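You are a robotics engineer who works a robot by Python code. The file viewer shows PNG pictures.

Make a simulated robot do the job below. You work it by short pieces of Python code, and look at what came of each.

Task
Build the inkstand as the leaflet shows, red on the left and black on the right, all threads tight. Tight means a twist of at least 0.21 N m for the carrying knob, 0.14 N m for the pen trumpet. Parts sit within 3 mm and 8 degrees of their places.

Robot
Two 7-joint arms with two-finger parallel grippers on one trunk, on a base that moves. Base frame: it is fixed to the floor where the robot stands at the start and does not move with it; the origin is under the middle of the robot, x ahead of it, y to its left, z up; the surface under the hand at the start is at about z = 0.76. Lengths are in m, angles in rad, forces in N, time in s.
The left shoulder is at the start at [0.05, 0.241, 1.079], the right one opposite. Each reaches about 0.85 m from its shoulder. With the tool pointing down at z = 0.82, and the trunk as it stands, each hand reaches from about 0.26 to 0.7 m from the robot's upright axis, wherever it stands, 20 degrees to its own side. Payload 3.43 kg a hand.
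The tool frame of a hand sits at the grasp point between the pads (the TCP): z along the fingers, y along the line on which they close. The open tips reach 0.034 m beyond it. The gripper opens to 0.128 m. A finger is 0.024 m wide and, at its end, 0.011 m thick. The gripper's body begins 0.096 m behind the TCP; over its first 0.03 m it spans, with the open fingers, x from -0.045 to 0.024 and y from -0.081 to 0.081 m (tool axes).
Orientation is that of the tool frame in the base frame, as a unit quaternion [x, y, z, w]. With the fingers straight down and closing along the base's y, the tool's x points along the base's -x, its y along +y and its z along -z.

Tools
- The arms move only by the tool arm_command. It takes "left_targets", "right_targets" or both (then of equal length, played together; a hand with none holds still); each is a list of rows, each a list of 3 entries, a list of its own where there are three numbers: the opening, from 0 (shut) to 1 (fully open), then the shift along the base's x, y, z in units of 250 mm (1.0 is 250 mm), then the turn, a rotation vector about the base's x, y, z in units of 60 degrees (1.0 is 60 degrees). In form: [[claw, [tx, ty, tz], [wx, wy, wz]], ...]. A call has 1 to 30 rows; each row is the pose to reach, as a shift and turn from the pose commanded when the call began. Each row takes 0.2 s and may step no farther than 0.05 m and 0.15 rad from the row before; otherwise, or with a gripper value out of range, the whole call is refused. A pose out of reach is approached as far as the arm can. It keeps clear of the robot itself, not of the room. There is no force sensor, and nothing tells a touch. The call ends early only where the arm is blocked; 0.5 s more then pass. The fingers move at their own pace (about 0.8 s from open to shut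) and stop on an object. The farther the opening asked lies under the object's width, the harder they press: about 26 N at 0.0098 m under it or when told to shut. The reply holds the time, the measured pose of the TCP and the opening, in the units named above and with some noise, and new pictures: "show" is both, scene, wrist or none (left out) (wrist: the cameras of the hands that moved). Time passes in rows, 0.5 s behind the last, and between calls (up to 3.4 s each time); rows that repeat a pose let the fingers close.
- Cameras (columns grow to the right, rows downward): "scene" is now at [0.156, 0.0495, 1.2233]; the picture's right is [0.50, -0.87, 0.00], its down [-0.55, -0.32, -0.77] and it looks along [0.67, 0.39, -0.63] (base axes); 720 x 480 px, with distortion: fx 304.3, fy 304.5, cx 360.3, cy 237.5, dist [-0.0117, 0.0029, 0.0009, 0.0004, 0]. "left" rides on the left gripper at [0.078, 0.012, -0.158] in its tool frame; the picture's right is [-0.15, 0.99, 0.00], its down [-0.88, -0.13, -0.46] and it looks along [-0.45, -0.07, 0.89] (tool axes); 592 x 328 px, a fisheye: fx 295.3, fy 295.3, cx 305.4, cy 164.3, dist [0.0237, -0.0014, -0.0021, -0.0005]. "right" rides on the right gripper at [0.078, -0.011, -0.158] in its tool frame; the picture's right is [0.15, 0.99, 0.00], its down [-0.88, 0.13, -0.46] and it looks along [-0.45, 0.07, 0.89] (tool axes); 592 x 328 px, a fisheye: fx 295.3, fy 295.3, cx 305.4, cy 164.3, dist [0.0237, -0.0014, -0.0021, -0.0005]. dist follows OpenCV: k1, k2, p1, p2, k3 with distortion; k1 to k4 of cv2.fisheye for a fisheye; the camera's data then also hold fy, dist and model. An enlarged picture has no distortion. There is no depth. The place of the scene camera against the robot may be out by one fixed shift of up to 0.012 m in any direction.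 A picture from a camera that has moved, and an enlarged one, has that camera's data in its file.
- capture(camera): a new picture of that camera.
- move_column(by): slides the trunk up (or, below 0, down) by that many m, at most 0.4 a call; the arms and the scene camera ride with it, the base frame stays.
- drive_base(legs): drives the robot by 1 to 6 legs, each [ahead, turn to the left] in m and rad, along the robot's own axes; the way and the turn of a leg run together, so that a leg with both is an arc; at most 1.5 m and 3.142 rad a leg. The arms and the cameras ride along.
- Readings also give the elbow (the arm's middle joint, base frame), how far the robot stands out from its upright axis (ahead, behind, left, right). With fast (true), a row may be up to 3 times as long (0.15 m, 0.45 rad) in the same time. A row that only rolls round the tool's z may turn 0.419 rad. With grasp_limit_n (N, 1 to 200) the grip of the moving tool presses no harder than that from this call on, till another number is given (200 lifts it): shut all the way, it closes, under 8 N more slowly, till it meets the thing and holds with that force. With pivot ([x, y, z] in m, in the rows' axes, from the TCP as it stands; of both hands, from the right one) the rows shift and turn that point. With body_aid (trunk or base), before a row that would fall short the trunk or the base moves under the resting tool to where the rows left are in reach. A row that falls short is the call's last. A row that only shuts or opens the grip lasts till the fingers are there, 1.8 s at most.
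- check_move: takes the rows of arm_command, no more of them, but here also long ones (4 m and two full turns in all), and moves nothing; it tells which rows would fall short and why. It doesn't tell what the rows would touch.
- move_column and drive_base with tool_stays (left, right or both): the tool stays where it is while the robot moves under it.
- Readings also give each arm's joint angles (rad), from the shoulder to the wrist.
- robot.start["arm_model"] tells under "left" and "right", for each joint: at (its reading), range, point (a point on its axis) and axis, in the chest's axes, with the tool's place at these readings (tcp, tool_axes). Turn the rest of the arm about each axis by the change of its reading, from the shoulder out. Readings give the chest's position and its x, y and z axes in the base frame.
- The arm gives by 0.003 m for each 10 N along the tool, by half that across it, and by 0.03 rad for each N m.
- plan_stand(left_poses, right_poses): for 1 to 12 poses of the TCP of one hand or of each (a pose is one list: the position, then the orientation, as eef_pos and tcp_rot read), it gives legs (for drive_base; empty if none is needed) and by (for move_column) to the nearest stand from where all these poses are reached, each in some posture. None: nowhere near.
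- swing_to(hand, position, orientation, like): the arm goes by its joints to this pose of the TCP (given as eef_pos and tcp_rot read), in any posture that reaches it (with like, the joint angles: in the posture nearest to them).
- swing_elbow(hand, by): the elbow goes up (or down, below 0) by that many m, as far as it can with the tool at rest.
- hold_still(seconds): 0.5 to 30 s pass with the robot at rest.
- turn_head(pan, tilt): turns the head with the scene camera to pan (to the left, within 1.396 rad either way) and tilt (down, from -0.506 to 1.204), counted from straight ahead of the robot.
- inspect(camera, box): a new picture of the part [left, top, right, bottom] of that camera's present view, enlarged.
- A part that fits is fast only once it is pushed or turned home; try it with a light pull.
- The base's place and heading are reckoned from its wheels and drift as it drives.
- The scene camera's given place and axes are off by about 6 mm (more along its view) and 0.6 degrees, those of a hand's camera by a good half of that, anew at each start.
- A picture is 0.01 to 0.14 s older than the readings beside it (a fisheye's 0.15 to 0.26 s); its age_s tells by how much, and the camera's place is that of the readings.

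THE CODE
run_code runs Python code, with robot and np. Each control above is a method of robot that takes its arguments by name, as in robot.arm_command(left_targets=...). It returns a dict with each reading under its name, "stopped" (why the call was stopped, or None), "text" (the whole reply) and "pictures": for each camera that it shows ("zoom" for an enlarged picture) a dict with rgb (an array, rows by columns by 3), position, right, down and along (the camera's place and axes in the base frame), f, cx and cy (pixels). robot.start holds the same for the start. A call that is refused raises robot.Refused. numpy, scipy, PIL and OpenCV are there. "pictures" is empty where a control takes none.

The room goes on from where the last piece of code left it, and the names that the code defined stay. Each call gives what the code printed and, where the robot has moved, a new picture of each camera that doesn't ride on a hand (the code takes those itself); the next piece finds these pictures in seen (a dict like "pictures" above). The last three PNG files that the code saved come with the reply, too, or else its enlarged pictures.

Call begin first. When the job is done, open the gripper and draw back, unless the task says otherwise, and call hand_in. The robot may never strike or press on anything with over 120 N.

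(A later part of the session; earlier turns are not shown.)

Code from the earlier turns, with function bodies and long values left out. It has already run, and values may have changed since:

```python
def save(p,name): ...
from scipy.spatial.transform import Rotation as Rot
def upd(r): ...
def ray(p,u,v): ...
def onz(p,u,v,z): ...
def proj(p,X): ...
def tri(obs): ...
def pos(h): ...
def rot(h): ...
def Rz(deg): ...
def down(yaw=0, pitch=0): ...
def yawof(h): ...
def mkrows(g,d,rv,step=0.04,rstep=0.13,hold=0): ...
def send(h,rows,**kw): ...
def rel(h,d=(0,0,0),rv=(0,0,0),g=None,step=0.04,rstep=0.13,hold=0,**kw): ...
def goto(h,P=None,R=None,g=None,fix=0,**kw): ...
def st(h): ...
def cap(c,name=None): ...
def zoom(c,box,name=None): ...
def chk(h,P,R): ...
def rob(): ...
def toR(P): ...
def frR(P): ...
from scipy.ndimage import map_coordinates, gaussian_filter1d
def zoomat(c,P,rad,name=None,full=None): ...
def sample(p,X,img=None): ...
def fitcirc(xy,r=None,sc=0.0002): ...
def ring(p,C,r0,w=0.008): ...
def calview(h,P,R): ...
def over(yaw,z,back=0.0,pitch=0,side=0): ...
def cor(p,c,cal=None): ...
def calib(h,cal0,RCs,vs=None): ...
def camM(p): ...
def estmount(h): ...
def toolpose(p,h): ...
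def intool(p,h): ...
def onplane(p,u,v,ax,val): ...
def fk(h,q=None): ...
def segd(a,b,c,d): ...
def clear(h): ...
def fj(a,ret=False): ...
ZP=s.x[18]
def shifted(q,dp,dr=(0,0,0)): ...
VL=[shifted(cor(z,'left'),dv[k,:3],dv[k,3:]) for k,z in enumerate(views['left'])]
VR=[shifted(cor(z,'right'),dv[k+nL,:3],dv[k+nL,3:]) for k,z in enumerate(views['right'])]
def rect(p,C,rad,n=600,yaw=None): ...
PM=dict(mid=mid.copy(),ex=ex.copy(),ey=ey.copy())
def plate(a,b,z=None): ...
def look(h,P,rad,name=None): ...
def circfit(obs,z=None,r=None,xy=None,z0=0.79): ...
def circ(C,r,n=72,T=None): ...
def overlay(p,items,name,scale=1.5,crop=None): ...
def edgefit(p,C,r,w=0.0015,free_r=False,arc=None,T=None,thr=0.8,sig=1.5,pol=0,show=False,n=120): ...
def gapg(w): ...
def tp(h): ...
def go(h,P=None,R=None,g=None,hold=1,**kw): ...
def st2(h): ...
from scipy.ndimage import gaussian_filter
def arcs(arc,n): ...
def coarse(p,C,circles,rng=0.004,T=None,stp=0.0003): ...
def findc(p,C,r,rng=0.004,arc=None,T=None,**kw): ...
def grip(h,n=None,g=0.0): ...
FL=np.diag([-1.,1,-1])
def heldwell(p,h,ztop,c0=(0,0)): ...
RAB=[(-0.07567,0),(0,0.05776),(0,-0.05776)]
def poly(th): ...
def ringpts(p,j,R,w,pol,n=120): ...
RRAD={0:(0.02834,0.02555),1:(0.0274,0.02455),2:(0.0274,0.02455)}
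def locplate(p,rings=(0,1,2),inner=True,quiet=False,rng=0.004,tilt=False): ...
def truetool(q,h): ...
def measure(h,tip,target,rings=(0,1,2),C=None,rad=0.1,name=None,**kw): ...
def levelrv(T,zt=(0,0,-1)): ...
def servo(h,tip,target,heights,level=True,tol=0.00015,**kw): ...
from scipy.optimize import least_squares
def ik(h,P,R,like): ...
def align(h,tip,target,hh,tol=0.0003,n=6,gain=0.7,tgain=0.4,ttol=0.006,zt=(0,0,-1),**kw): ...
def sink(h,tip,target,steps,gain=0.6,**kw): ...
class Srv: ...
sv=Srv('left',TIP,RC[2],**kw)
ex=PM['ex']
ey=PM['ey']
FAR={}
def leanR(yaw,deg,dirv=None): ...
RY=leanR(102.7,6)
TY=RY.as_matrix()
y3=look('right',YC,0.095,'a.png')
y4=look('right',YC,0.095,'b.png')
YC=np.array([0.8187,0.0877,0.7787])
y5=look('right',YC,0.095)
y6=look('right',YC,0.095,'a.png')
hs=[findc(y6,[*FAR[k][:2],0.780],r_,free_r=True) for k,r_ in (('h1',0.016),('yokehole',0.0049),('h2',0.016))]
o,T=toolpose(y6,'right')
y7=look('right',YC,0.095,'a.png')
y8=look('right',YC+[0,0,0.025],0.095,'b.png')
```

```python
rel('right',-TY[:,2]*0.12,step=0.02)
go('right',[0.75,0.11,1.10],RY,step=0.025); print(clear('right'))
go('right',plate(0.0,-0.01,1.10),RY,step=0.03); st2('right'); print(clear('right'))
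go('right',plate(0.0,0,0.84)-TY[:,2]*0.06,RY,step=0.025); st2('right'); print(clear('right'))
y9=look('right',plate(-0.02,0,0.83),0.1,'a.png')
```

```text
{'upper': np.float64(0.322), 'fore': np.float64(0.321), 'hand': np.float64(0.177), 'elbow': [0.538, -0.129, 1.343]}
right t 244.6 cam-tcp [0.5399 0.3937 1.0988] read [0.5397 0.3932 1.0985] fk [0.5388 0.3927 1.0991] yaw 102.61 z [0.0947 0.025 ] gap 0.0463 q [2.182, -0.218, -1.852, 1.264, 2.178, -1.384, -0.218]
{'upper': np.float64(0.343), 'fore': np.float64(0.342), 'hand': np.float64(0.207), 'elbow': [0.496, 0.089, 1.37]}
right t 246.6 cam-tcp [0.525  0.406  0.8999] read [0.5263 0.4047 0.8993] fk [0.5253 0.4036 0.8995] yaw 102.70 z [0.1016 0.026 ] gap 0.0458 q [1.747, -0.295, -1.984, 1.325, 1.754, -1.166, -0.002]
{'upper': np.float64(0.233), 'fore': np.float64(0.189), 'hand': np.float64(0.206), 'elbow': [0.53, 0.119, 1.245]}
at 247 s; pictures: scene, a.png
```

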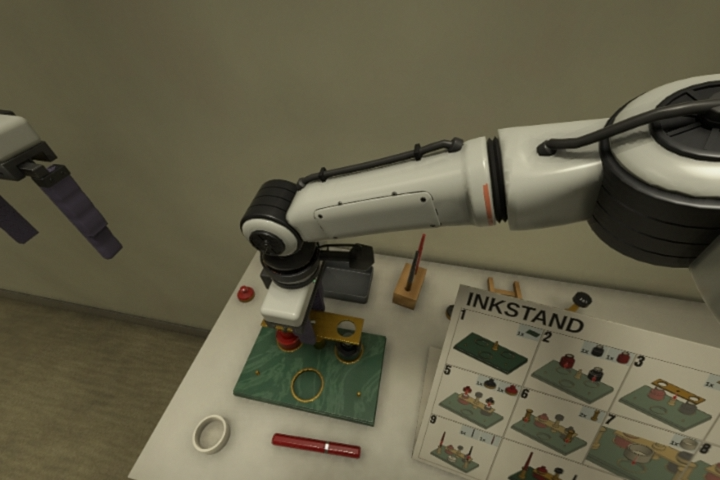

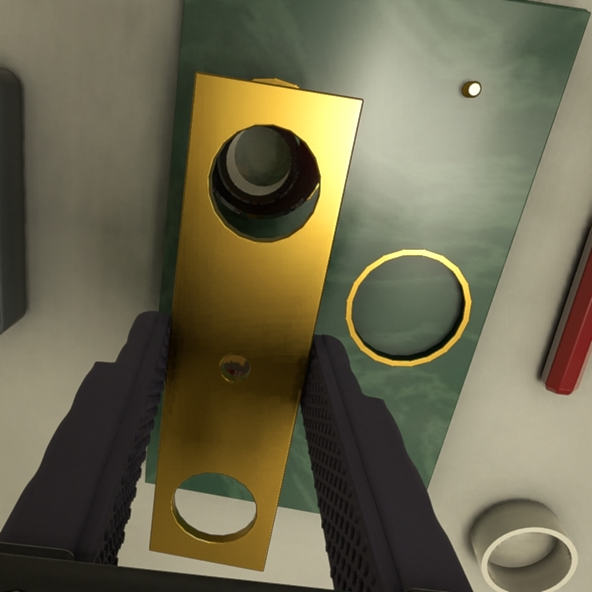

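```python
def yokemodel(dim):
    L,W,th,R1,R0_=dim; P=[];N=[]
    for s_ in(1,-1):
        for y in np.linspace(-W+0.002,W-0.002,20): P.append([s_*L,y,0]);N.append([s_,0,0])
        for x in np.r_[np.linspace(-L+0.002,-0.022,24),np.linspace(0.04,L-0.002,20)]: P.append([x,s_*W,0]);N.append([0,s_,0])
    for cx,R,n in((0.05776,R1,60),(-0.05776,R1,60),(0,R0_,24)):
        for t in np.linspace(0,2*np.pi,n,endpoint=False): P.append([cx+R*np.cos(t),R*np.sin(t),0]);N.append([-np.cos(t),-np.sin(t),0])
    return np.array(P),np.array(N,float)
def yokeedges(p,o,T,dim,w):
    P,N=yokemodel(dim); cam=T.T@(np.array(p['position'])-o)
    wall=((cam-P)*N).sum(1)>0; P[wall,2]=-dim[2]
    e=np.arange(-w,w,0.00005); X=P[:,None]+N[:,None]*e[None,:,None]
    v=sample(p,o+X@T.T); bad=np.isnan(v).any((1,2)); v=np.nan_to_num(v)
    Y=np.stack([v[...,0]-v[...,2],v.sum(2)/3*0.5],-1)
    d=gaussian_filter1d(Y,3,axis=1,order=1,mode='nearest'); g=np.linalg.norm(d,axis=2)*(d[...,0]<0); g[bad]=0
    k=g.argmax(1); ok=(g.max(1)>0.5)&(k>2)&(k<len(e)-3)
    Xw=o+X[np.arange(len(P)),k]@T.T; return ok,wall,Xw-np.array(p['position'])
def yres(p,o,T,dim,E):
    ok,wall,D=E; P,N=yokemodel(dim); P[wall,2]=-dim[2]
    cam=T.T@(np.array(p['position'])-o); Dl=D@T; X=cam+Dl*((P[:,2]-cam[2])/Dl[:,2])[:,None]
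    return ((X-P)*N).sum(1)[ok]
def yokefit(p,o,T,dim,ws=(0.002,0.001,0.0006),prior=0.05):
    for w in ws:
        E=yokeedges(p,o,T,dim,w)
        s=least_squares(lambda a:np.r_[yres(p,o+a[:3],Rot.from_rotvec(a[3:]).as_matrix()@T,dim,E),a[3:]*0.0001/prior],np.zeros(6),loss='cauchy',f_scale=0.0001,x_scale=1e-3)
        o=o+s.x[:3]; T=Rot.from_rotvec(s.x[3:]).as_matrix()@T
    return o,T,(E[0].sum(),round(np.median(np.abs(s.fun))*1000,3))
dim=np.array([0.083,0.0226,0.003,0.0163,0.005]); vs=[y3,y4,y5,y6]
poses=[]
for v in vs:
    c=findc(v,[*FAR['yokehole'][:2],0.780],0.0049)[0]; poses.append([np.r_[c[:2],0.7812],Rz(102.6).as_matrix()])
for w in (0.0015,0.001,0.0006,0.0005):
    Es=[yokeedges(v,o,T,dim,w) for v,(o,T) in zip(vs,poses)]
    s=least_squares(lambda a:np.concatenate([yres(v,o+a[5+4*i:8+4*i],Rz(np.degrees(a[8+4*i])).as_matrix()@T,a[:5],E) for i,(v,(o,T),E) in enumerate(zip(vs,poses,Es))]),np.r_[dim,np.zeros(16)],loss='cauchy',f_scale=0.0001,x_scale=1e-3)
    dim=s.x[:5]; poses=[[o+s.x[5+4*i:8+4*i],Rz(np.degrees(s.x[8+4*i])).as_matrix()@T] for i,(o,T) in enumerate(poses)]
print(dim*1000,np.median(np.abs(s.fun))*1000,[o for o,T in poses])
o6,T6=toolpose(y6,'right'); oh=T6.T@(poses[3][0]-o6)+[0,-0.001,-0.0025]; Th=T6.T@poses[3][1]
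for v in (y7,y8,y9):
    q=intool(v,'right'); oh,Th,info=yokefit(q,oh,Th,dim); print(oh,Th[:,0],Th[:,2],info)
P_,N_=yokemodel(dim); overlay(q,[oh+P_@Th.T],'a.png');
for n_,b_ in(('SL',0.0916),('SR',-0.0916)):
    out=[]
    for v in VL+VR:
        try:
            q_=locplate(v,quiet=True); u=proj(q_,plate(-0.07565,b_,0.7913))[0]
            if not(10<u[0]<580 and 10<u[1]<580): continue
            o=findc(q_,plate(-0.07565,b_,0.7913),0.002,rng=0.001,free_r=True)
            if o is not None and int(o[2].split('/')[0])>80: out.append((q_,*proj(q_,o[0])[0],o[1]))
        except Exception as e_: pass
    X,er=tri([a[:3] for a in out]); print(n_,(X-PM['mid'])@ex,(X-PM['mid'])@ey,X[2],er,[a[3] for a in out])
```

```text
[83.3938 22.7118 -0.0276 15.7885  4.7706] 0.08719554672316579 [array([0.8191, 0.088 , 0.7798]), array([0.8189, 0.0877, 0.7799]), array([0.819 , 0.0871, 0.7778]), array([0.8198, 0.088 , 0.7789])]
[-0.0002 -0.0004  0.0242] [-1.      0.0012 -0.0012] [ 0.0011 -0.1073 -0.9942] (np.int64(271), np.float64(0.11))
[-0.0002 -0.0003  0.024 ] [-1.      0.0007  0.0007] [-0.0008 -0.1055 -0.9944] (np.int64(269), np.float64(0.121))
[-0.0005 -0.0003  0.0246] [-1.      0.0017 -0.0053] [ 0.0051 -0.1038 -0.9946] (np.int64(263), np.float64(0.095))
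SL -0.0756670225533728 0.09161219284453755 0.7913123040809814 [0.0001, 0.0, 0.0001, 0.0001, 0.0001, 0.0, 0.0, 0.0, 0.0, 0.0, 0.0001, 0.0, 0.0, 0.0, 0.0, 0.0, 0.0, 0.0, 0.0001, 0.0, 0.0] [0.00199, 0.00198, 0.00203, 0.00201, 0.00198, 0.00198, 0.00202, 0.00198, 0.00197, 0.00199, 0.00201, 0.00202, 0.00206, 0.00199, 0.00199, 0.00191, 0.002, 0.002, 0.00201, 0.002, 0.00202]
SR -0.07567112599930839 -0.091601938040315 0.7913351237894566 [0.0001, 0.0, 0.0001, 0.0001, 0.0, 0.0, 0.0, 0.0, 0.0, 0.0001, 0.0, 0.0, 0.0, 0.0, 0.0, 0.0, 0.0, 0.0001, 0.0, 0.0, 0.0, 0.0, 0.0001] [0.00197, 0.00198, 0.00196, 0.00196, 0.00198, 0.00198, 0.00197, 0.00196, 0.00194, 0.00203, 0.002, 0.00203, 0.00206, 0.00202, 0.002, 0.00196, 0.00201, 0.00201, 0.00205, 0.002, 0.00206, 0.00204, 0.00207]
at 247 s; pictures: a.png
```

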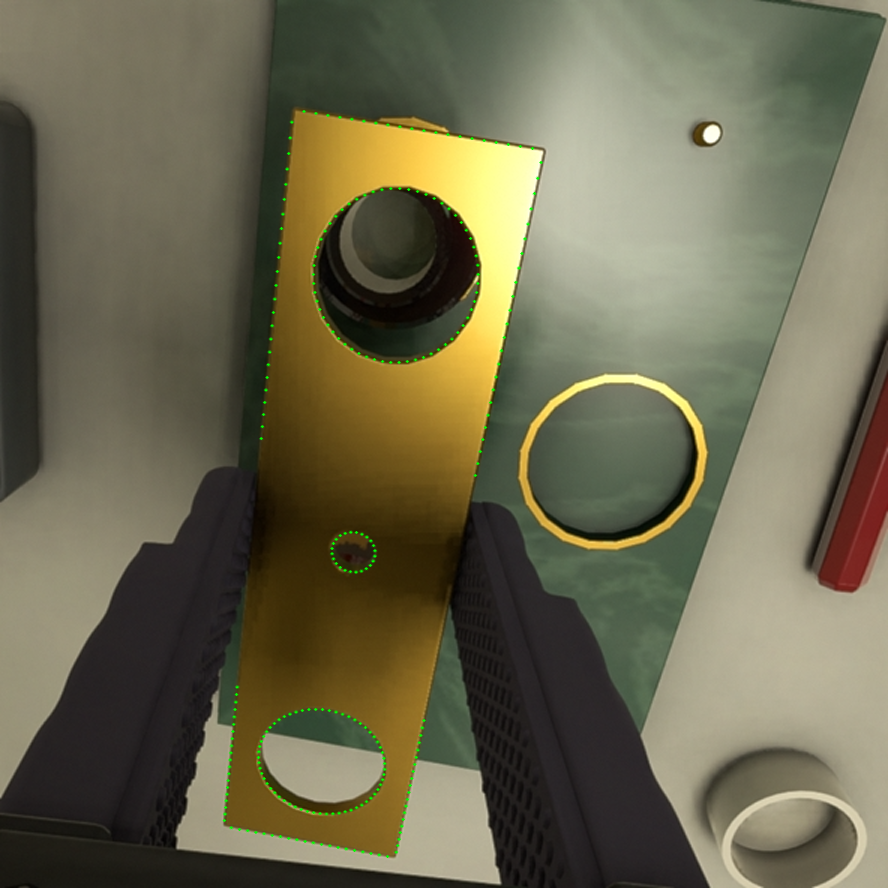

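```python
STUD={'L':(-0.07567,0.09161,0.79132),'R':(-0.07567,-0.09161,0.79132)}
def locplate(p,rings=(0,1,2),studs=(),inner=True,quiet=False,rng=0.004,tilt=False,extra=()):
    im=p['rgb'].astype(float); Y=gaussian_filter(np.clip((im[...,0]-im[...,2])/(im.sum(-1)+30),0,0.2)*(im[...,1]>0.55*im[...,0]),1)
    g=np.arange(-rng,rng+1e-9,0.0005); GX,GY=np.meshgrid(g,g,indexing='ij'); off=np.stack([GX.ravel(),GY.ravel(),0*GX.ravel()],1)
    pts=np.vstack([circ(plate(*RAB[j]),np.mean(RRAD[j])-0.0002,60) for j in rings])
    sc=np.nan_to_num(sample(p,pts[None]+off[:,None],Y)).sum(1)
    q=shifted(p,-off[sc.argmax()])
    for it,w in enumerate((0.0013,0.001,0.0008)):
        data=[]; pd=[]
        for j in rings:
            for R,pol in ((RRAD[j][0],-1),(RRAD[j][1],1))[:2 if inner else 1]:
                X,th=ringpts(q,j,R,w,pol)
                if len(X): data.append((X,plate(*RAB[j]),R,j))
        if it>0:
            for C,r_ in [(plate(*STUD[k]),0.002) for k in studs]+list(extra):
                u=proj(q,C)[0]; H,W=q['rgb'].shape[:2]
                if not(8<u[0]<W-8 and 8<u[1]<H-8): continue
                o=findc(q,C,r_,rng=0.0012,free_r=True)
                if o is not None and int(o[2].split('/')[0])>70 and abs(o[1]-r_)<0.0003: pd.append((o[0],np.array(C)))
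        o=np.array(q['position'])
        def f(a):
            Rr=Rot.from_rotvec([a[4],a[5],a[3]]).as_matrix(); out=[]; o2=o+a[:3]
            for X,C,R,j in data:
                D=(X-o)@Rr.T; Xn=o2+D*((ZP-o2[2])/D[:,2:3]); d=Xn-C
                th=np.arctan2(d@PM['ey'],d@PM['ex']); out.append(np.linalg.norm(d,axis=1)-R*poly(th))
            for X,C in pd:
                D=Rr@(X-o); Xn=o2+D*((C[2]-o2[2])/D[2]); out.append(np.tile((Xn-C)[:2],15))
            return np.r_[np.concatenate(out),a[:3]*0.0001/0.0015,a[3]*0.0001/0.001,a[4:]*0.0001/(0.002 if tilt else 0.0001)]
        s=least_squares(f,np.zeros(6),loss='cauchy',f_scale=0.00015,x_scale=1e-3)
        q=shifted(q,s.x[:3],[s.x[4],s.x[5],s.x[3]])
    q['info']=([(d[3],len(d[0])) for d in data],len(pd))
    if not quiet: print('locplate shift',((q['position']-p['position'])*1000).round(2),'yaw',round(np.degrees(np.cross(p['right'],q['right'])[2]),2),'pts',[(d[3],len(d[0])) for d in data],len(pd),'mad',round(np.median(np.abs(s.fun))*1000,3))
    return q
YH=[oh,Th]
def ymeas():
    p=look('right',plate(-0.025,-0.01,0.81),0.11); q=locplate(p,rings=(0,),studs='LR'); o,T=truetool(q,'right')
    a,B,info=yokefit(intool(p,'right'),YH[0],YH[1],dim,ws=(0.001,0.0006))
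    X=o+T@a; A=T@B; e=plate(0,0,0.8277+0.003)-X
    yerr=np.degrees(np.arcsin(np.cross(A[:,0],PM['ey'])[2])); sv.yerr=yerr; sv.A=A
    print('yoke in hand',a,'centre',X,'err mm',(e*1000).round(2),'normal',A[:2,2],'yaw err %.2f'%yerr,info)
    return e,np.c_[A[:,0],-A[:,1],-A[:,2]],q
sv=Srv('right',np.zeros(3),np.zeros(3),meas=ymeas)
sv.m(); 
rv=np.cross(sv.A[:,2],[0,0,1.])*0.7+[0,0,np.radians(sv.yerr)]
sv.move(sv.e+[0,0,0.02]-np.cross(rv,TY[:,2]*0.024),rv); sv.hist=[]; sv.m()
sv.to(0.010,level=False); sv.to(0.005,level=False); st2('right'); print(clear('right'))
save(sv.q,'a.png')
zs=zoomat('scene',plate(0,0,0.82),0.1,'b.png')
```

```text
locplate shift [ 0.83 -1.63 -0.2 ] yaw -0.07 pts [(0, 120), (0, 115)] 1 mad 0.094
yoke in hand [-0.0004 -0.0004  0.0246] centre [0.529  0.4055 0.8756] err mm [  6.13  -0.27 -44.93] normal [ 0.009  -0.0044] yaw err 0.14 (np.int64(262), np.float64(0.101))
locplate shift [ 0.8   0.08 -0.37] yaw -0.1 pts [(0, 120), (0, 120)] 1 mad 0.053
yoke in hand [-0.0004 -0.0004  0.0246] centre [0.5362 0.4056 0.8509] err mm [ -1.13  -0.32 -20.2 ] normal [-0.0026  0.0014] yaw err 0.16 (np.int64(269), np.float64(0.106))
locplate shift [-0.43  0.86  0.23] yaw -0.01 pts [(0, 120), (0, 120)] 1 mad 0.05
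yoke in hand [-0.0004 -0.0004  0.0246] centre [0.5344 0.4051 0.8413] err mm [  0.74   0.16 -10.6 ] normal [-0.0065  0.0014] yaw err 0.12 (np.int64(268), np.float64(0.101))
locplate shift [ 1.12 -1.72 -0.44] yaw 0.05 pts [(0, 118), (0, 120)] 1 mad 0.052
yoke in hand [-0.0004 -0.0004  0.0247] centre [0.5349 0.4049 0.8357] err mm [ 0.23  0.31 -5.03] normal [-0.0069  0.0011] yaw err 0.13 (np.int64(272), np.float64(0.097))
right t 251.3 cam-tcp [0.5308 0.4057 0.8606] read [0.5316 0.4038 0.86  ] fk [0.5305 0.4039 0.8586] yaw 102.68 z [0.1123 0.0186] gap 0.0458 q [1.628, -0.302, -1.998, 1.272, 1.642, -1.168, -0.003]
{'upper': np.float64(0.197), 'fore': np.float64(0.155), 'hand': np.float64(0.206), 'elbow': [0.532, 0.123, 1.208]}
at 251 s; pictures: scene, a.png, b.png
```

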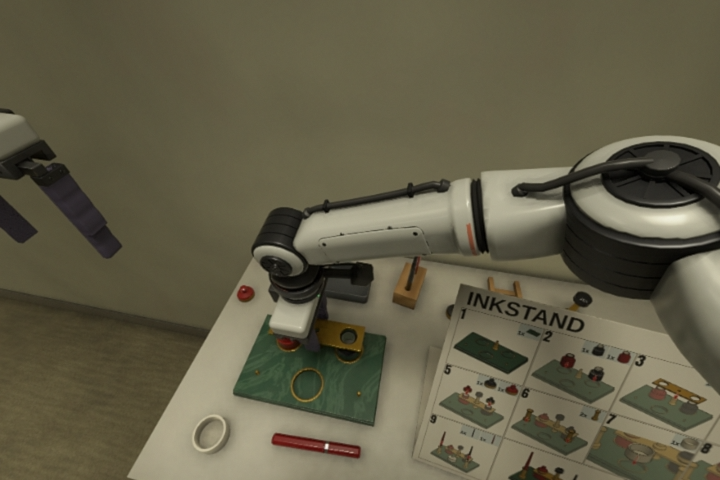

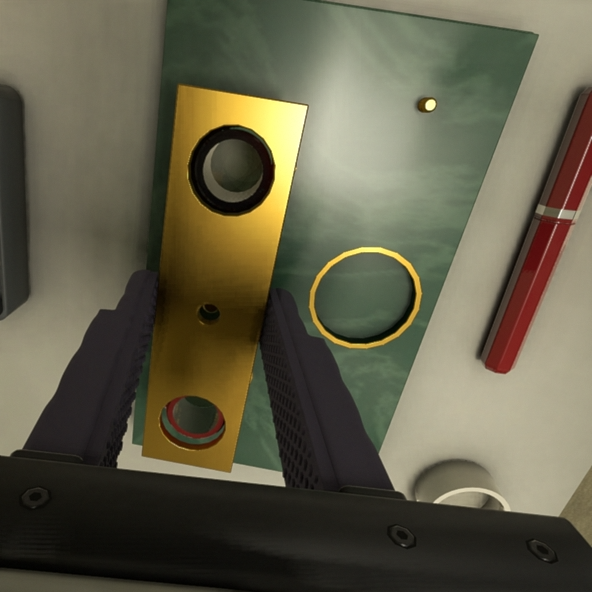

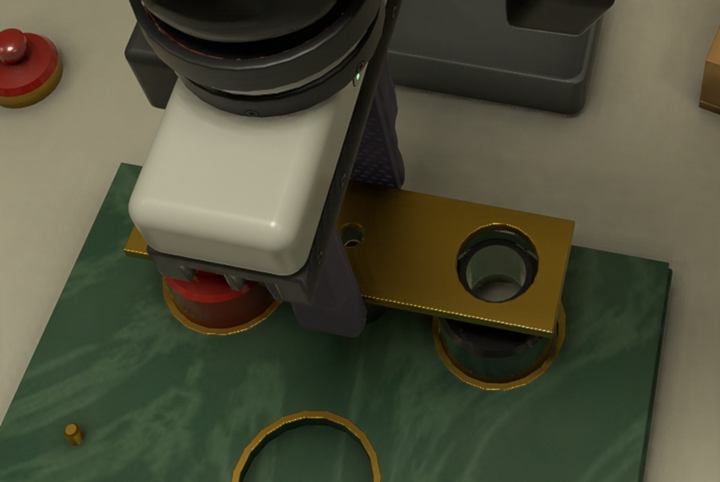

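```python
sv.move([0,0,0],[0,0.002,np.radians(0.13)]); sv.to(0.0015,level=False)
zz=zoomat('right',plate(0,-0.0578,0.828),0.03,'a.png')
if np.linalg.norm(sv.e[:2])<0.0007:
    sv.sink([0.003,0.003,0.004,0.004,0.004])
save(sv.q,'c.png'); st2('right'); print(clear('right'))
zs=zoomat('scene',plate(0,0,0.82),0.1,'b.png')
```

```text
locplate shift [ 0.14 -1.   -0.72] yaw -0.03 pts [(0, 120), (0, 120)] 1 mad 0.096
yoke in hand [-0.0004 -0.0004  0.0248] centre [0.5351 0.4054 0.8318] err mm [-0.01 -0.16 -1.11] normal [-0.0063 -0.0021] yaw err 0.14 (np.int64(269), np.float64(0.103))
locplate shift [ 0.42 -1.36 -0.04] yaw 0.01 pts [(0, 120), (0, 120)] 1 mad 0.058
yoke in hand [-0.0004 -0.0004  0.0248] centre [0.5351 0.4055 0.8291] err mm [ 0.02 -0.23  1.56] normal [-0.0048  0.0008] yaw err 0.13 (np.int64(272), np.float64(0.102))
locplate shift [ 1.16 -0.31 -0.24] yaw -0.0 pts [(0, 120), (0, 120)] 1 mad 0.055
yoke in hand [-0.0004 -0.0004  0.0247] centre [0.5353 0.4054 0.8264] err mm [-0.17 -0.19  4.26] normal [-0.0069 -0.0014] yaw err 0.17 (np.int64(263), np.float64(0.104))
locplate shift [-0.08  0.47 -0.55] yaw 0.01 pts [(0, 120), (0, 120)] 1 mad 0.061
yoke in hand [-0.0003 -0.0004  0.0242] centre [0.5351 0.4054 0.8228] err mm [ 0.06 -0.15  7.86] normal [-0.0116  0.0037] yaw err 0.26 (np.int64(261), np.float64(0.122))
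locplate shift [ 0.45 -0.64  1.01] yaw 0.02 pts [(0, 120), (0, 120)] 1 mad 0.099
yoke in hand [-0.0004 -0.0005  0.0244] centre [0.535  0.4063 0.8188] err mm [ 0.09 -1.08 11.92] normal [-0.0086  0.0018] yaw err 0.15 (np.int64(238), np.float64(0.114))
locplate shift [ 0.09 -1.47 -0.73] yaw -0.02 pts [(0, 120), (0, 120)] 1 mad 0.062
yoke in hand [-0.0004 -0.0004  0.0241] centre [0.5351 0.4063 0.8155] err mm [ 0.05 -1.09 15.21] normal [-0.0092  0.0073] yaw err 0.22 (np.int64(231), np.float64(0.144))
right t 258.8 cam-tcp [0.5319 0.4069 0.8401] read [0.5309 0.4045 0.8402] fk [0.5297 0.4059 0.8379] yaw 102.73 z [0.1113 0.0193] gap 0.0458 q [1.543, -0.302, -1.979, 1.236, 1.56, -1.185, -0.007]
{'upper': np.float64(0.174), 'fore': np.float64(0.136), 'hand': np.float64(0.209), 'elbow': [0.531, 0.123, 1.183]}
at 259 s; pictures: scene, a.png, c.png, b.png
```

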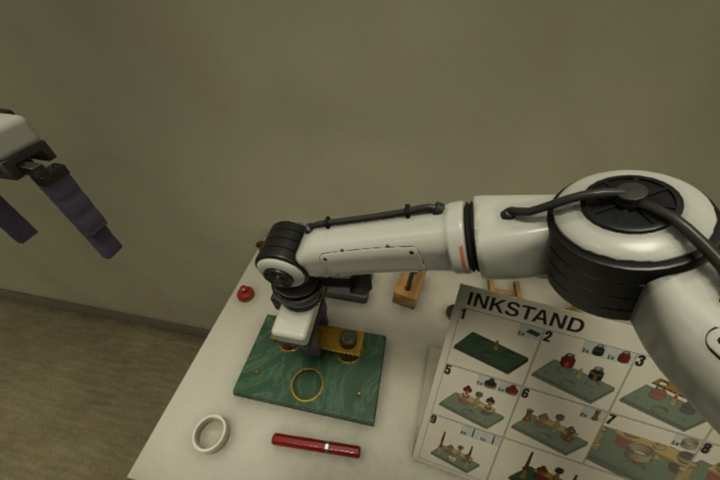

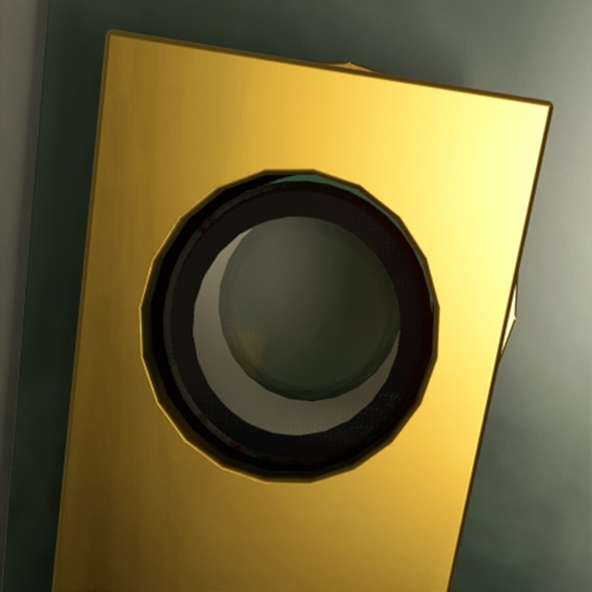

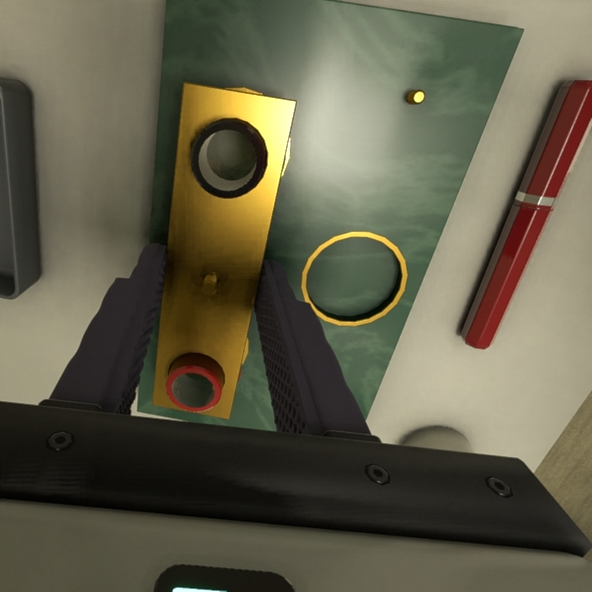

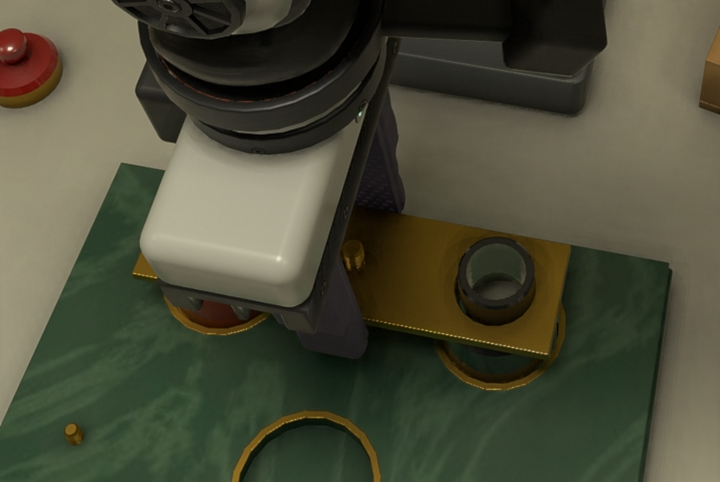

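```python
sv.sink([0.002,0.002,0.0015,0.0015])
zs=zoomat('scene',plate(0,0,0.82),0.1,'b.png')
```

```text
locplate shift [ 0.59  0.67 -0.41] yaw -0.02 pts [(0, 119), (0, 120)] 1 mad 0.095
yoke in hand [-0.0003 -0.0004  0.0245] centre [0.535  0.4063 0.8133] err mm [ 0.1  -1.02 17.42] normal [-0.0081 -0.0012] yaw err 0.14 (np.int64(222), np.float64(0.124))
locplate shift [ 1.29 -0.82  0.14] yaw -0.06 pts [(0, 119), (0, 120)] 1 mad 0.091
yoke in hand [-0.0004 -0.0004  0.0245] centre [0.5346 0.4062 0.813 ] err mm [ 0.49 -0.99 17.74] normal [-0.008  -0.0031] yaw err 0.24 (np.int64(213), np.float64(0.14))
contact
at 261 s; pictures: scene, b.png
```

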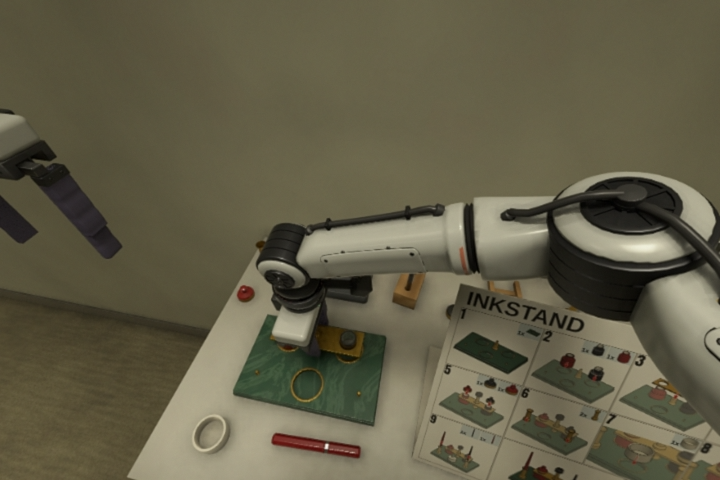

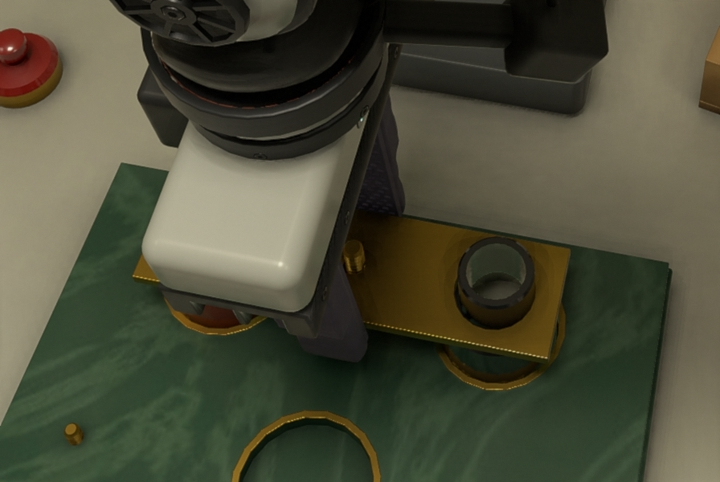

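```python
rel('right',[0,0,0.001])
rel('right',g=gapg(0.06),hold=2)
rel('right',-TY[:,2]*0.07,step=0.02,hold=1)
p=look('right',plate(-0.025,0,0.81),0.11); q=locplate(p,rings=(0,),studs='LR')
a,B,info=yokefit(q,plate(0,0,0.8125),Rz(102.9).as_matrix(),dim); print(a,B[:,0],B[:,2],info,(a-PM['mid'])*1000)
go('right',plate(0.0,-0.01,1.10),down(103),step=0.03); print(clear('right'))
go('right',[0.70,0.0,1.10],down(103),step=0.03); st2('right'); print(clear('right'))
```

```text
locplate shift [-0.21 -0.34 -0.07] yaw -0.03 pts [(0, 114), (0, 115)] 1 mad 0.096
[0.5344 0.4062 0.8125] [-0.2276  0.9737  0.0063] [-0.0036 -0.0073  1.    ] (np.int64(228), np.float64(0.126)) [-0.6753  0.9663 30.09  ]
{'upper': np.float64(0.29), 'fore': np.float64(0.292), 'hand': np.float64(0.208), 'elbow': [0.528, 0.095, 1.305]}
right t 269.7 cam-tcp [ 0.7018 -0.0021  1.1002] read [ 0.7002 -0.0016  1.1006] fk [ 0.7016 -0.0024  1.1004] yaw 102.82 z [-0.0037 -0.0079] gap 0.0603 q [1.89, 0.895, -1.6, 1.611, 1.782, -1.789, -0.84]
{'upper': np.float64(0.274), 'fore': np.float64(0.272), 'hand': np.float64(0.125), 'elbow': [0.518, -0.228, 1.27]}
at 270 s; pictures: scene, 620_zoom.png
```

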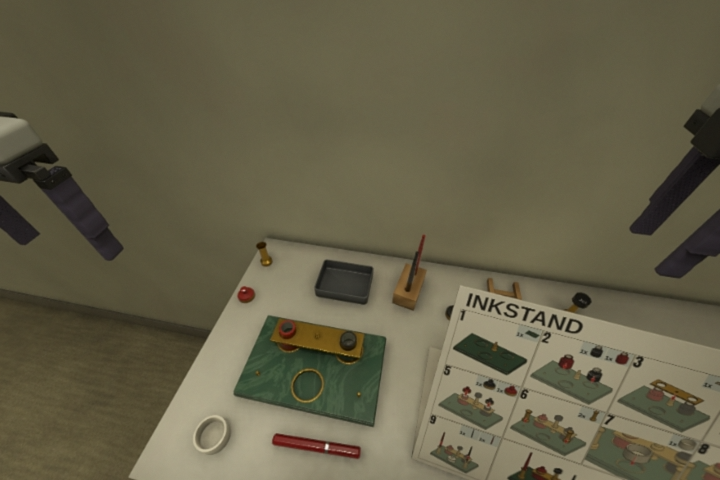

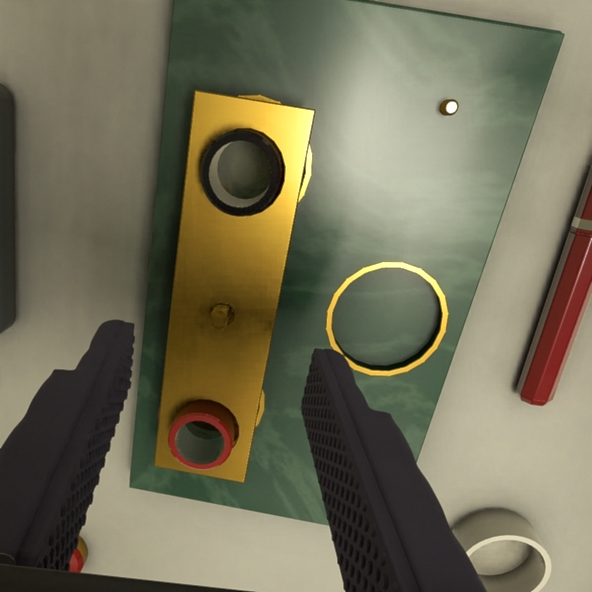

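```python
KN=FAR['knobtop'].copy()
go('right',[0.79,-0.06,1.06],down(103),g=gapg(0.075))
r=upd(robot.swing_elbow(hand='right',by=0.06))
go('right',[0.80,-0.055,0.93],down(103),step=0.025); st2('right'); print(clear('right'))
n1=look('right',[0.795,-0.055,0.80],0.06,'a.png')
go('right',[0.815,-0.125,0.90],down(103,22),step=0.025); st2('right'); print(clear('right'))
n2=look('right',[0.795,-0.055,0.795],0.06,'b.png')
```

```text
right t 273.7 cam-tcp [ 0.7996 -0.0555  0.9311] read [ 0.7997 -0.0551  0.9308] fk [ 0.8001 -0.0565  0.9304] yaw 103.32 z [-0.0032  0.0016] gap 0.0753 q [1.834, 0.742, -2.18, 1.185, 1.929, -1.26, -1.257]
{'upper': np.float64(0.245), 'fore': np.float64(0.196), 'hand': np.float64(0.188), 'elbow': [0.545, -0.19, 1.252]}
right t 275.5 cam-tcp [ 0.8145 -0.1237  0.8986] read [ 0.8147 -0.1253  0.8986] fk [ 0.8146 -0.1245  0.8993] yaw 102.97 z [-0.0828  0.3666] gap 0.0753 q [1.545, 0.801, -1.95, 0.656, 2.267, -1.407, -1.843]
{'upper': np.float64(0.187), 'fore': np.float64(0.143), 'hand': np.float64(0.2), 'elbow': [0.542, -0.203, 1.187]}
at 276 s; pictures: scene, a.png, b.png
```

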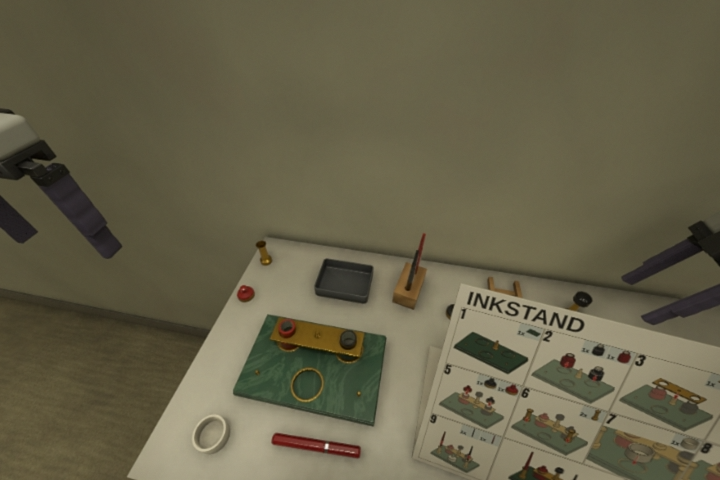

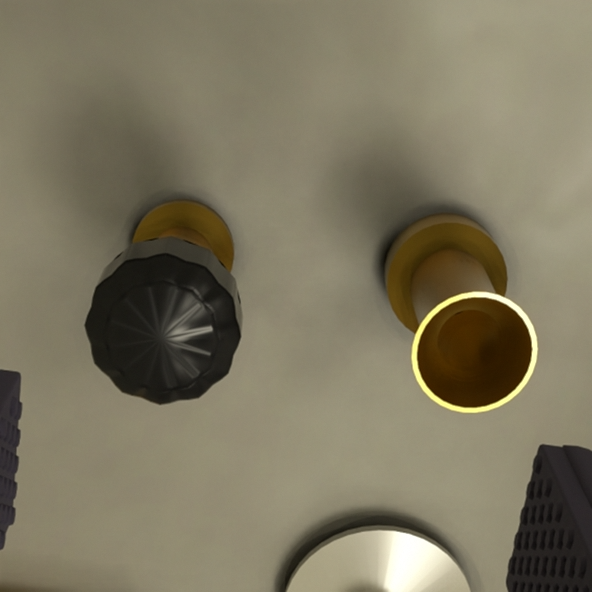

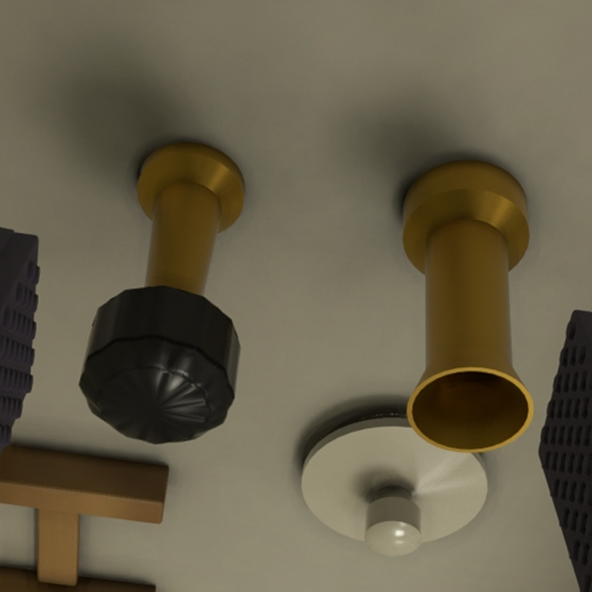

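```python
ap=tri([(n1,162,337),(n2,158,399)]); print('apex',ap)
hd=circfit([(n1,[(85,326),(242,334),(161,404),(164,253),(94,362),(233,362)]),(n2,[(80,383),(235,395),(160,335),(124,337),(196,344)])],z0=0.825); print('head top edge',hd)
print('head bottom',circfit([(n2,[(160,286),(122,292),(204,297)]),(n1,[(168,237)])],r=hd[0][3],xy=hd[0],z0=0.81))
ft=circfit([(n1,[(234,252),(183,201),(133,245)]),(n2,[(137,188),(245,196),(190,144)])],z0=0.762); print('foot',ft)
tr=circfit([(n1,[(412,352),(538,352),(475,292),(474,413)]),(n2,[(406,410),(534,410),(470,367),(470,452)])],z0=0.82); print('tr rim',tr)
tf=circfit([(n1,[(385,282),(508,280),(446,222)]),(n2,[(403,236),(529,238),(466,190)])],z0=0.77); print('tr foot top',tf)
print('tr foot bottom',circfit([(n1,[(445,214)]),(n2,[(465,160)])],r=tf[0][3],xy=tf[0],z0=0.76))
print('tr stem',circfit([(n2,[(426,255),(508,255),(467,220)]),(n1,[(451,249)])],xy=tr[0],z0=0.775))
K=hd[0]; Tr=tr[0]
overlay(n2,[circ(K,K[3]),circ([*K[:2],0.811],K[3]),circ(ft[0],ft[0][3]),circ(Tr,Tr[3]),circ(tf[0],tf[0][3]),circ([*Tr[:2],0.81],0.0085)],'a.png');
overlay(n1,[circ(K,K[3]),circ([*K[:2],0.811],K[3]),circ(ft[0],ft[0][3]),circ(Tr,Tr[3]),circ(tf[0],tf[0][3]),circ([*Tr[:2],0.81],0.0085)],'b.png');
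```

```text
apex (array([ 0.8197, -0.047 ,  0.8249]), [0.0004, 0.0004])
head top edge (array([ 0.8201, -0.0477,  0.8232,  0.0153]), 0.4)
head bottom (array([ 0.8201, -0.0477,  0.8099,  0.0153]), 0.19)
foot (array([ 0.82  , -0.0471,  0.7601,  0.0122]), 0.22)
tr rim (array([ 0.7608, -0.0655,  0.8217,  0.0125]), 0.14)
tr foot top (array([ 0.7612, -0.0659,  0.771 ,  0.014 ]), 0.41)
tr foot bottom (array([ 0.7612, -0.0659,  0.7609,  0.014 ]), 0.47)
tr stem (array([ 0.7608, -0.0655,  0.7743,  0.009 ]), 0.37)
at 276 s; pictures: a.png, b.png
```

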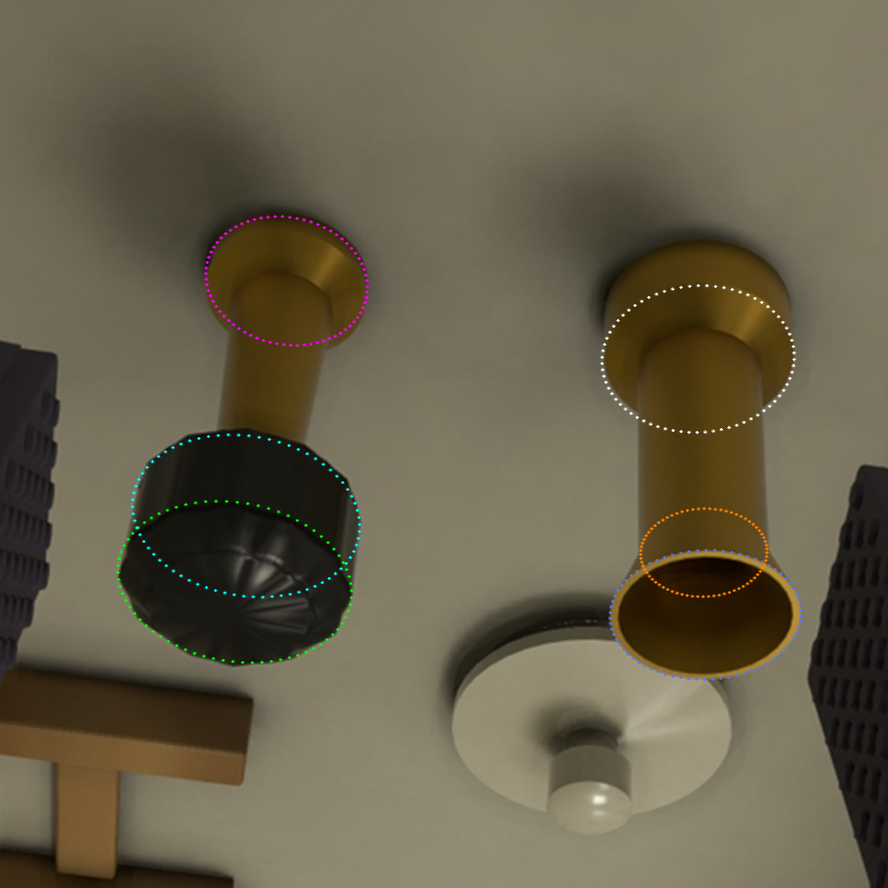

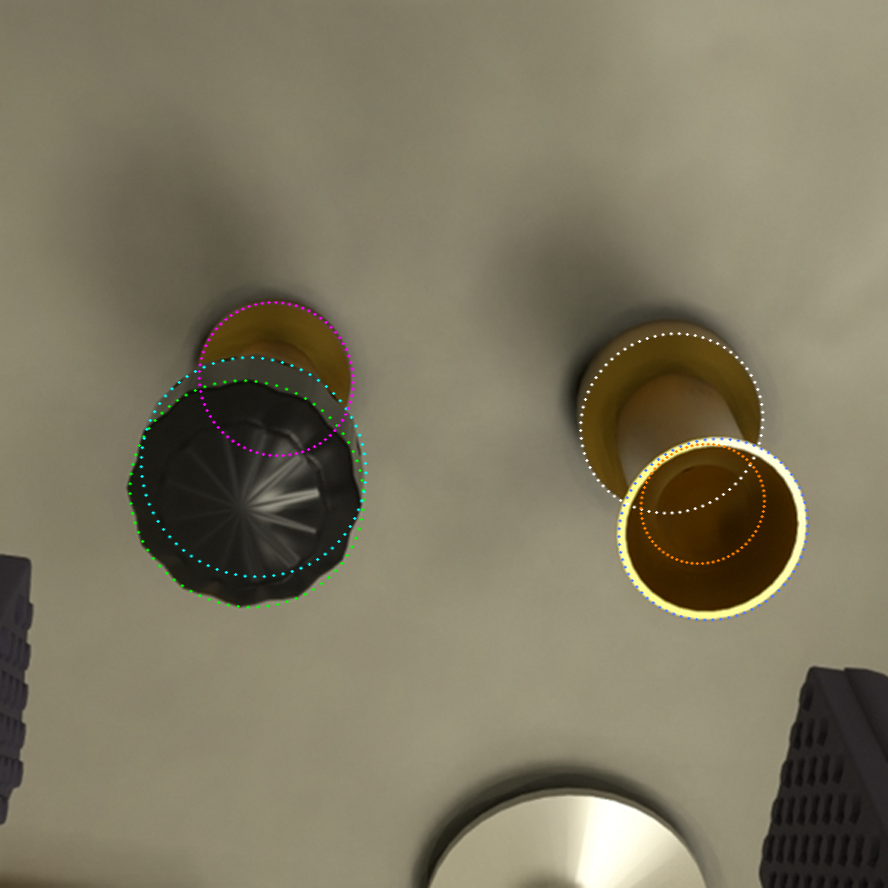

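```python
def flutes(p,C,T=None,r0=0.015,arc=(0,360)):
    T=np.eye(3) if T is None else T
    th=np.radians(np.arange(arc[0],arc[1],1.5)); rs=np.arange(r0-0.002,r0+0.002,0.00005)
    L=np.stack([np.outer(np.cos(th),rs),np.outer(np.sin(th),rs),np.zeros((len(th),len(rs)))],-1)
    v=np.nan_to_num(sample(p,np.array(C[:3])+L@T.T)).sum(2); g=gaussian_filter1d(v,3,axis=1,order=1,mode='nearest'); r=rs[g.argmax(1)]
    A=np.c_[np.ones_like(th),np.cos(th),np.sin(th),np.cos(12*th),np.sin(12*th)]
    s=least_squares(lambda a:A@a-r,[r0,0,0,0,0],loss='cauchy',f_scale=0.00012,x_scale=1e-3); a=s.x
    return np.array(C[:3])+T@[a[1],a[2],0],round(a[0],5),round(np.degrees(np.arctan2(a[4],a[3]))/12,1),round(np.hypot(a[3],a[4]),5)
print(flutes(n1,K))
ph=flutes(n1,K)[2]
yk=min([ph+15+30*k+90 for k in range(-6,6)],key=lambda a:abs(a-103)); print(yk)
go('right',[K[0]-0.004,K[1]-0.01,0.90],down(yk),g=gapg(0.046),step=0.025)
go('right',[K[0],K[1],0.875],down(yk),step=0.02); st2('right'); print(clear('right'))
n3=look('right',[*K[:2],0.80],0.04,'a.png'); f=flutes(n3,K); o,T=toolpose(n3,'right'); print(f,T.T@(f[0]-o))
```

```text
(array([ 0.8204, -0.0477,  0.8232]), np.float64(0.01501), np.float64(-12.9), np.float64(0.0003))
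92.1
right t 278.4 cam-tcp [ 0.8204 -0.0465  0.8739] read [ 0.821  -0.0461  0.8733] fk [ 0.8201 -0.048   0.8739] yaw 92.36 z [-0.0069 -0.0034] gap 0.0457 q [1.663, 0.641, -2.136, 0.988, 1.936, -1.204, -1.138]
{'upper': np.float64(0.202), 'fore': np.float64(0.159), 'hand': np.float64(0.21), 'elbow': [0.563, -0.16, 1.213]}
(array([ 0.8204, -0.048 ,  0.8232]), np.float64(0.0149), np.float64(-13.0), np.float64(0.00029)) [ 0.0014 -0.0001  0.0509]
at 279 s; pictures: scene, a.png
```

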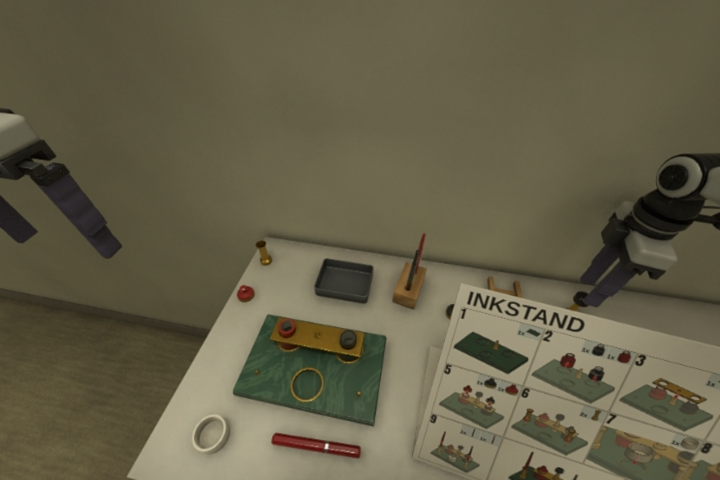

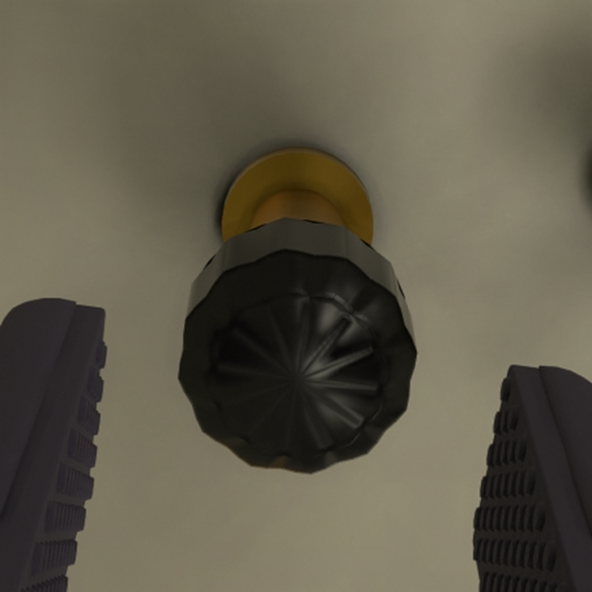

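```python
def kmeas():
    p=look('right',[*K[:2],0.805],0.04); f=flutes(p,K); o,T=toolpose(p,'right')
    ft=findc(p,[*f[0][:2],0.7601],0.0121,arc=(yk+180-75,yk+180+75),rng=0.002)
    e=np.r_[f[0][:2]-(o+T[:,2]*0.015)[:2],0.831-o[2]]
    print('err',(e*1000).round(2),'tool z',T[:2,2],f[1:],'foot',None if ft is None else ((ft[0]-f[0])*1000).round(2)); return e,T,p
sv=Srv('right',[0,0,0.015],np.zeros(3),meas=kmeas); sv.m(); sv.to(0.02); sv.to(0.008); sv.to(0.0); st2('right'); print(clear('right'))
save(sv.q,'a.png')
```

```text
err [ -0.05  -1.5  -43.22] tool z [-0.0059 -0.0033] (np.float64(0.01488), np.float64(-13.1), np.float64(0.00029)) foot [ -0.23   0.2  -63.13]
err [ -0.83   0.37 -19.36] tool z [0.0029 0.0027] (np.float64(0.0149), np.float64(-13.2), np.float64(0.00024)) foot [ -0.05   0.08 -63.13]
err [-0.82  0.04 -8.24] tool z [0.0024 0.0011] (np.float64(0.01498), np.float64(-12.7), np.float64(0.00029)) foot [  0.02   0.54 -63.13]
err [-0.23 -0.29 -0.53] tool z [0.0014 0.0021] (np.float64(0.01501), np.float64(-12.6), np.float64(0.0003)) foot [ -0.02   0.5  -63.13]
right t 283.1 cam-tcp [ 0.8206 -0.047   0.8315] read [ 0.8208 -0.0482  0.8314] fk [ 0.8205 -0.0493  0.8305] yaw 92.48 z [0.0014 0.0021] gap 0.0457 q [1.562, 0.62, -2.114, 0.932, 1.915, -1.133, -1.155]
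{'upper': np.float64(0.177), 'fore': np.float64(0.129), 'hand': np.float64(0.209), 'elbow': [0.565, -0.154, 1.187]}
at 283 s; pictures: scene, a.png
```

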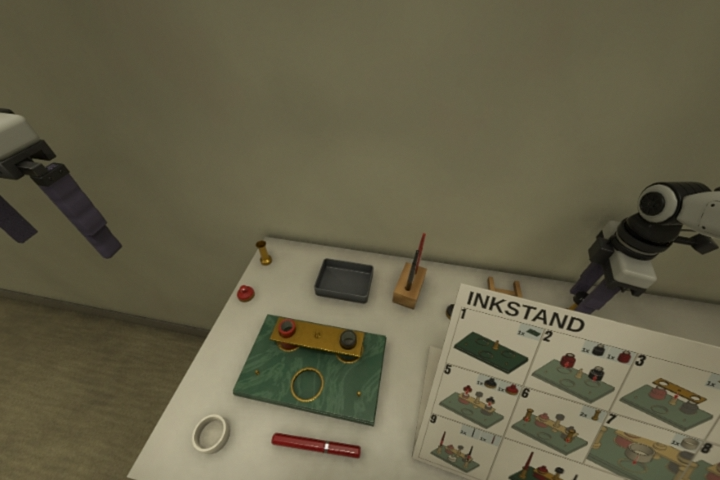

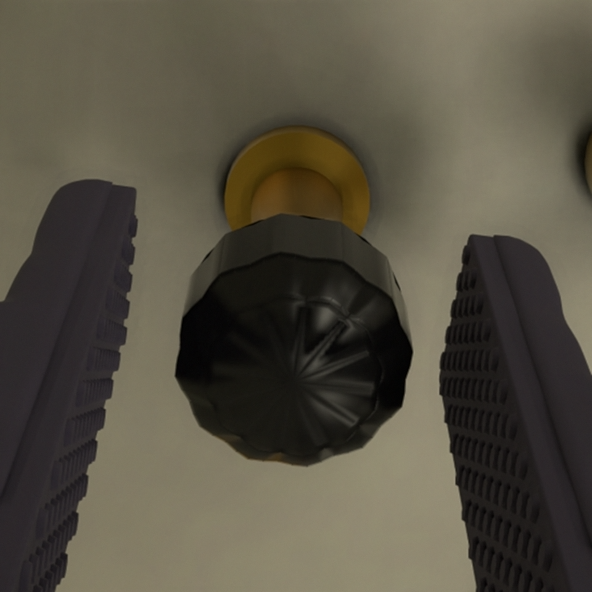

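```python
grip('right',15)
def heldknob(name=None):
    o,T=tp('right'); p=look('right',o+T[:,2]*0.03,0.04); q=intool(p,'right')
    f=flutes(q,[0,0,0.0083],T=FL,arc=(125,235)); f2=flutes(q,[0,0,0.0083],T=FL)
    ft=findc(q,[0,0,0.0714],0.0121,arc=(105,255),rng=0.003,T=FL)
    print('head',f2,'foot',ft)
    if name: overlay(q,[circ(f2[0],0.015),circ(ft[0],0.0121)],name)
    return f2[0],ft[0]
heldknob()
rel('right',[0,0,0.03],step=0.01); heldknob()
rel('right',[-0.01,0,0.12],step=0.025)
go('right',[0.77,-0.02,1.14],down(yk),step=0.025); print(clear('right'))
go('right',plate(0.0,0,1.13),down(103),step=0.03); print(clear('right'))
go('right',plate(0.0,0,0.94),down(103),step=0.03); st2('right'); print(clear('right'))
hk,fk_=heldknob('a.png')
```

```text
gap 0.0289
head (array([ 0.0001, -0.    ,  0.0083]), np.float64(0.015), np.float64(14.8), np.float64(0.00029)) foot (array([-0.0003,  0.0001,  0.0714]), 0.0121, '41/50')
head (array([ 0.0001, -0.    ,  0.0083]), np.float64(0.015), np.float64(14.8), np.float64(0.00029)) foot (array([-0.0009,  0.0003,  0.0714]), 0.0121, '50/50')
{'upper': np.float64(0.323), 'fore': np.float64(0.326), 'hand': np.float64(0.2), 'elbow': [0.519, -0.179, 1.334]}
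{'upper': np.float64(0.324), 'fore': np.float64(0.335), 'hand': np.float64(0.227), 'elbow': [0.504, 0.102, 1.343]}
right t 296.6 cam-tcp [0.5355 0.4083 0.9421] read [0.5351 0.4076 0.9417] fk [0.5362 0.4077 0.9419] yaw 103.11 z [ 0.0045 -0.0007] gap 0.0289 q [1.831, -0.298, -1.95, 1.201, 1.984, -1.257, -0.195]
{'upper': np.float64(0.252), 'fore': np.float64(0.215), 'hand': np.float64(0.207), 'elbow': [0.527, 0.12, 1.263]}
head (array([0.    , 0.    , 0.0083]), np.float64(0.015), np.float64(14.9), np.float64(0.00029)) foot (array([0.0002, 0.0002, 0.0714]), 0.0121, '50/50')
at 297 s; pictures: scene, a.png
```

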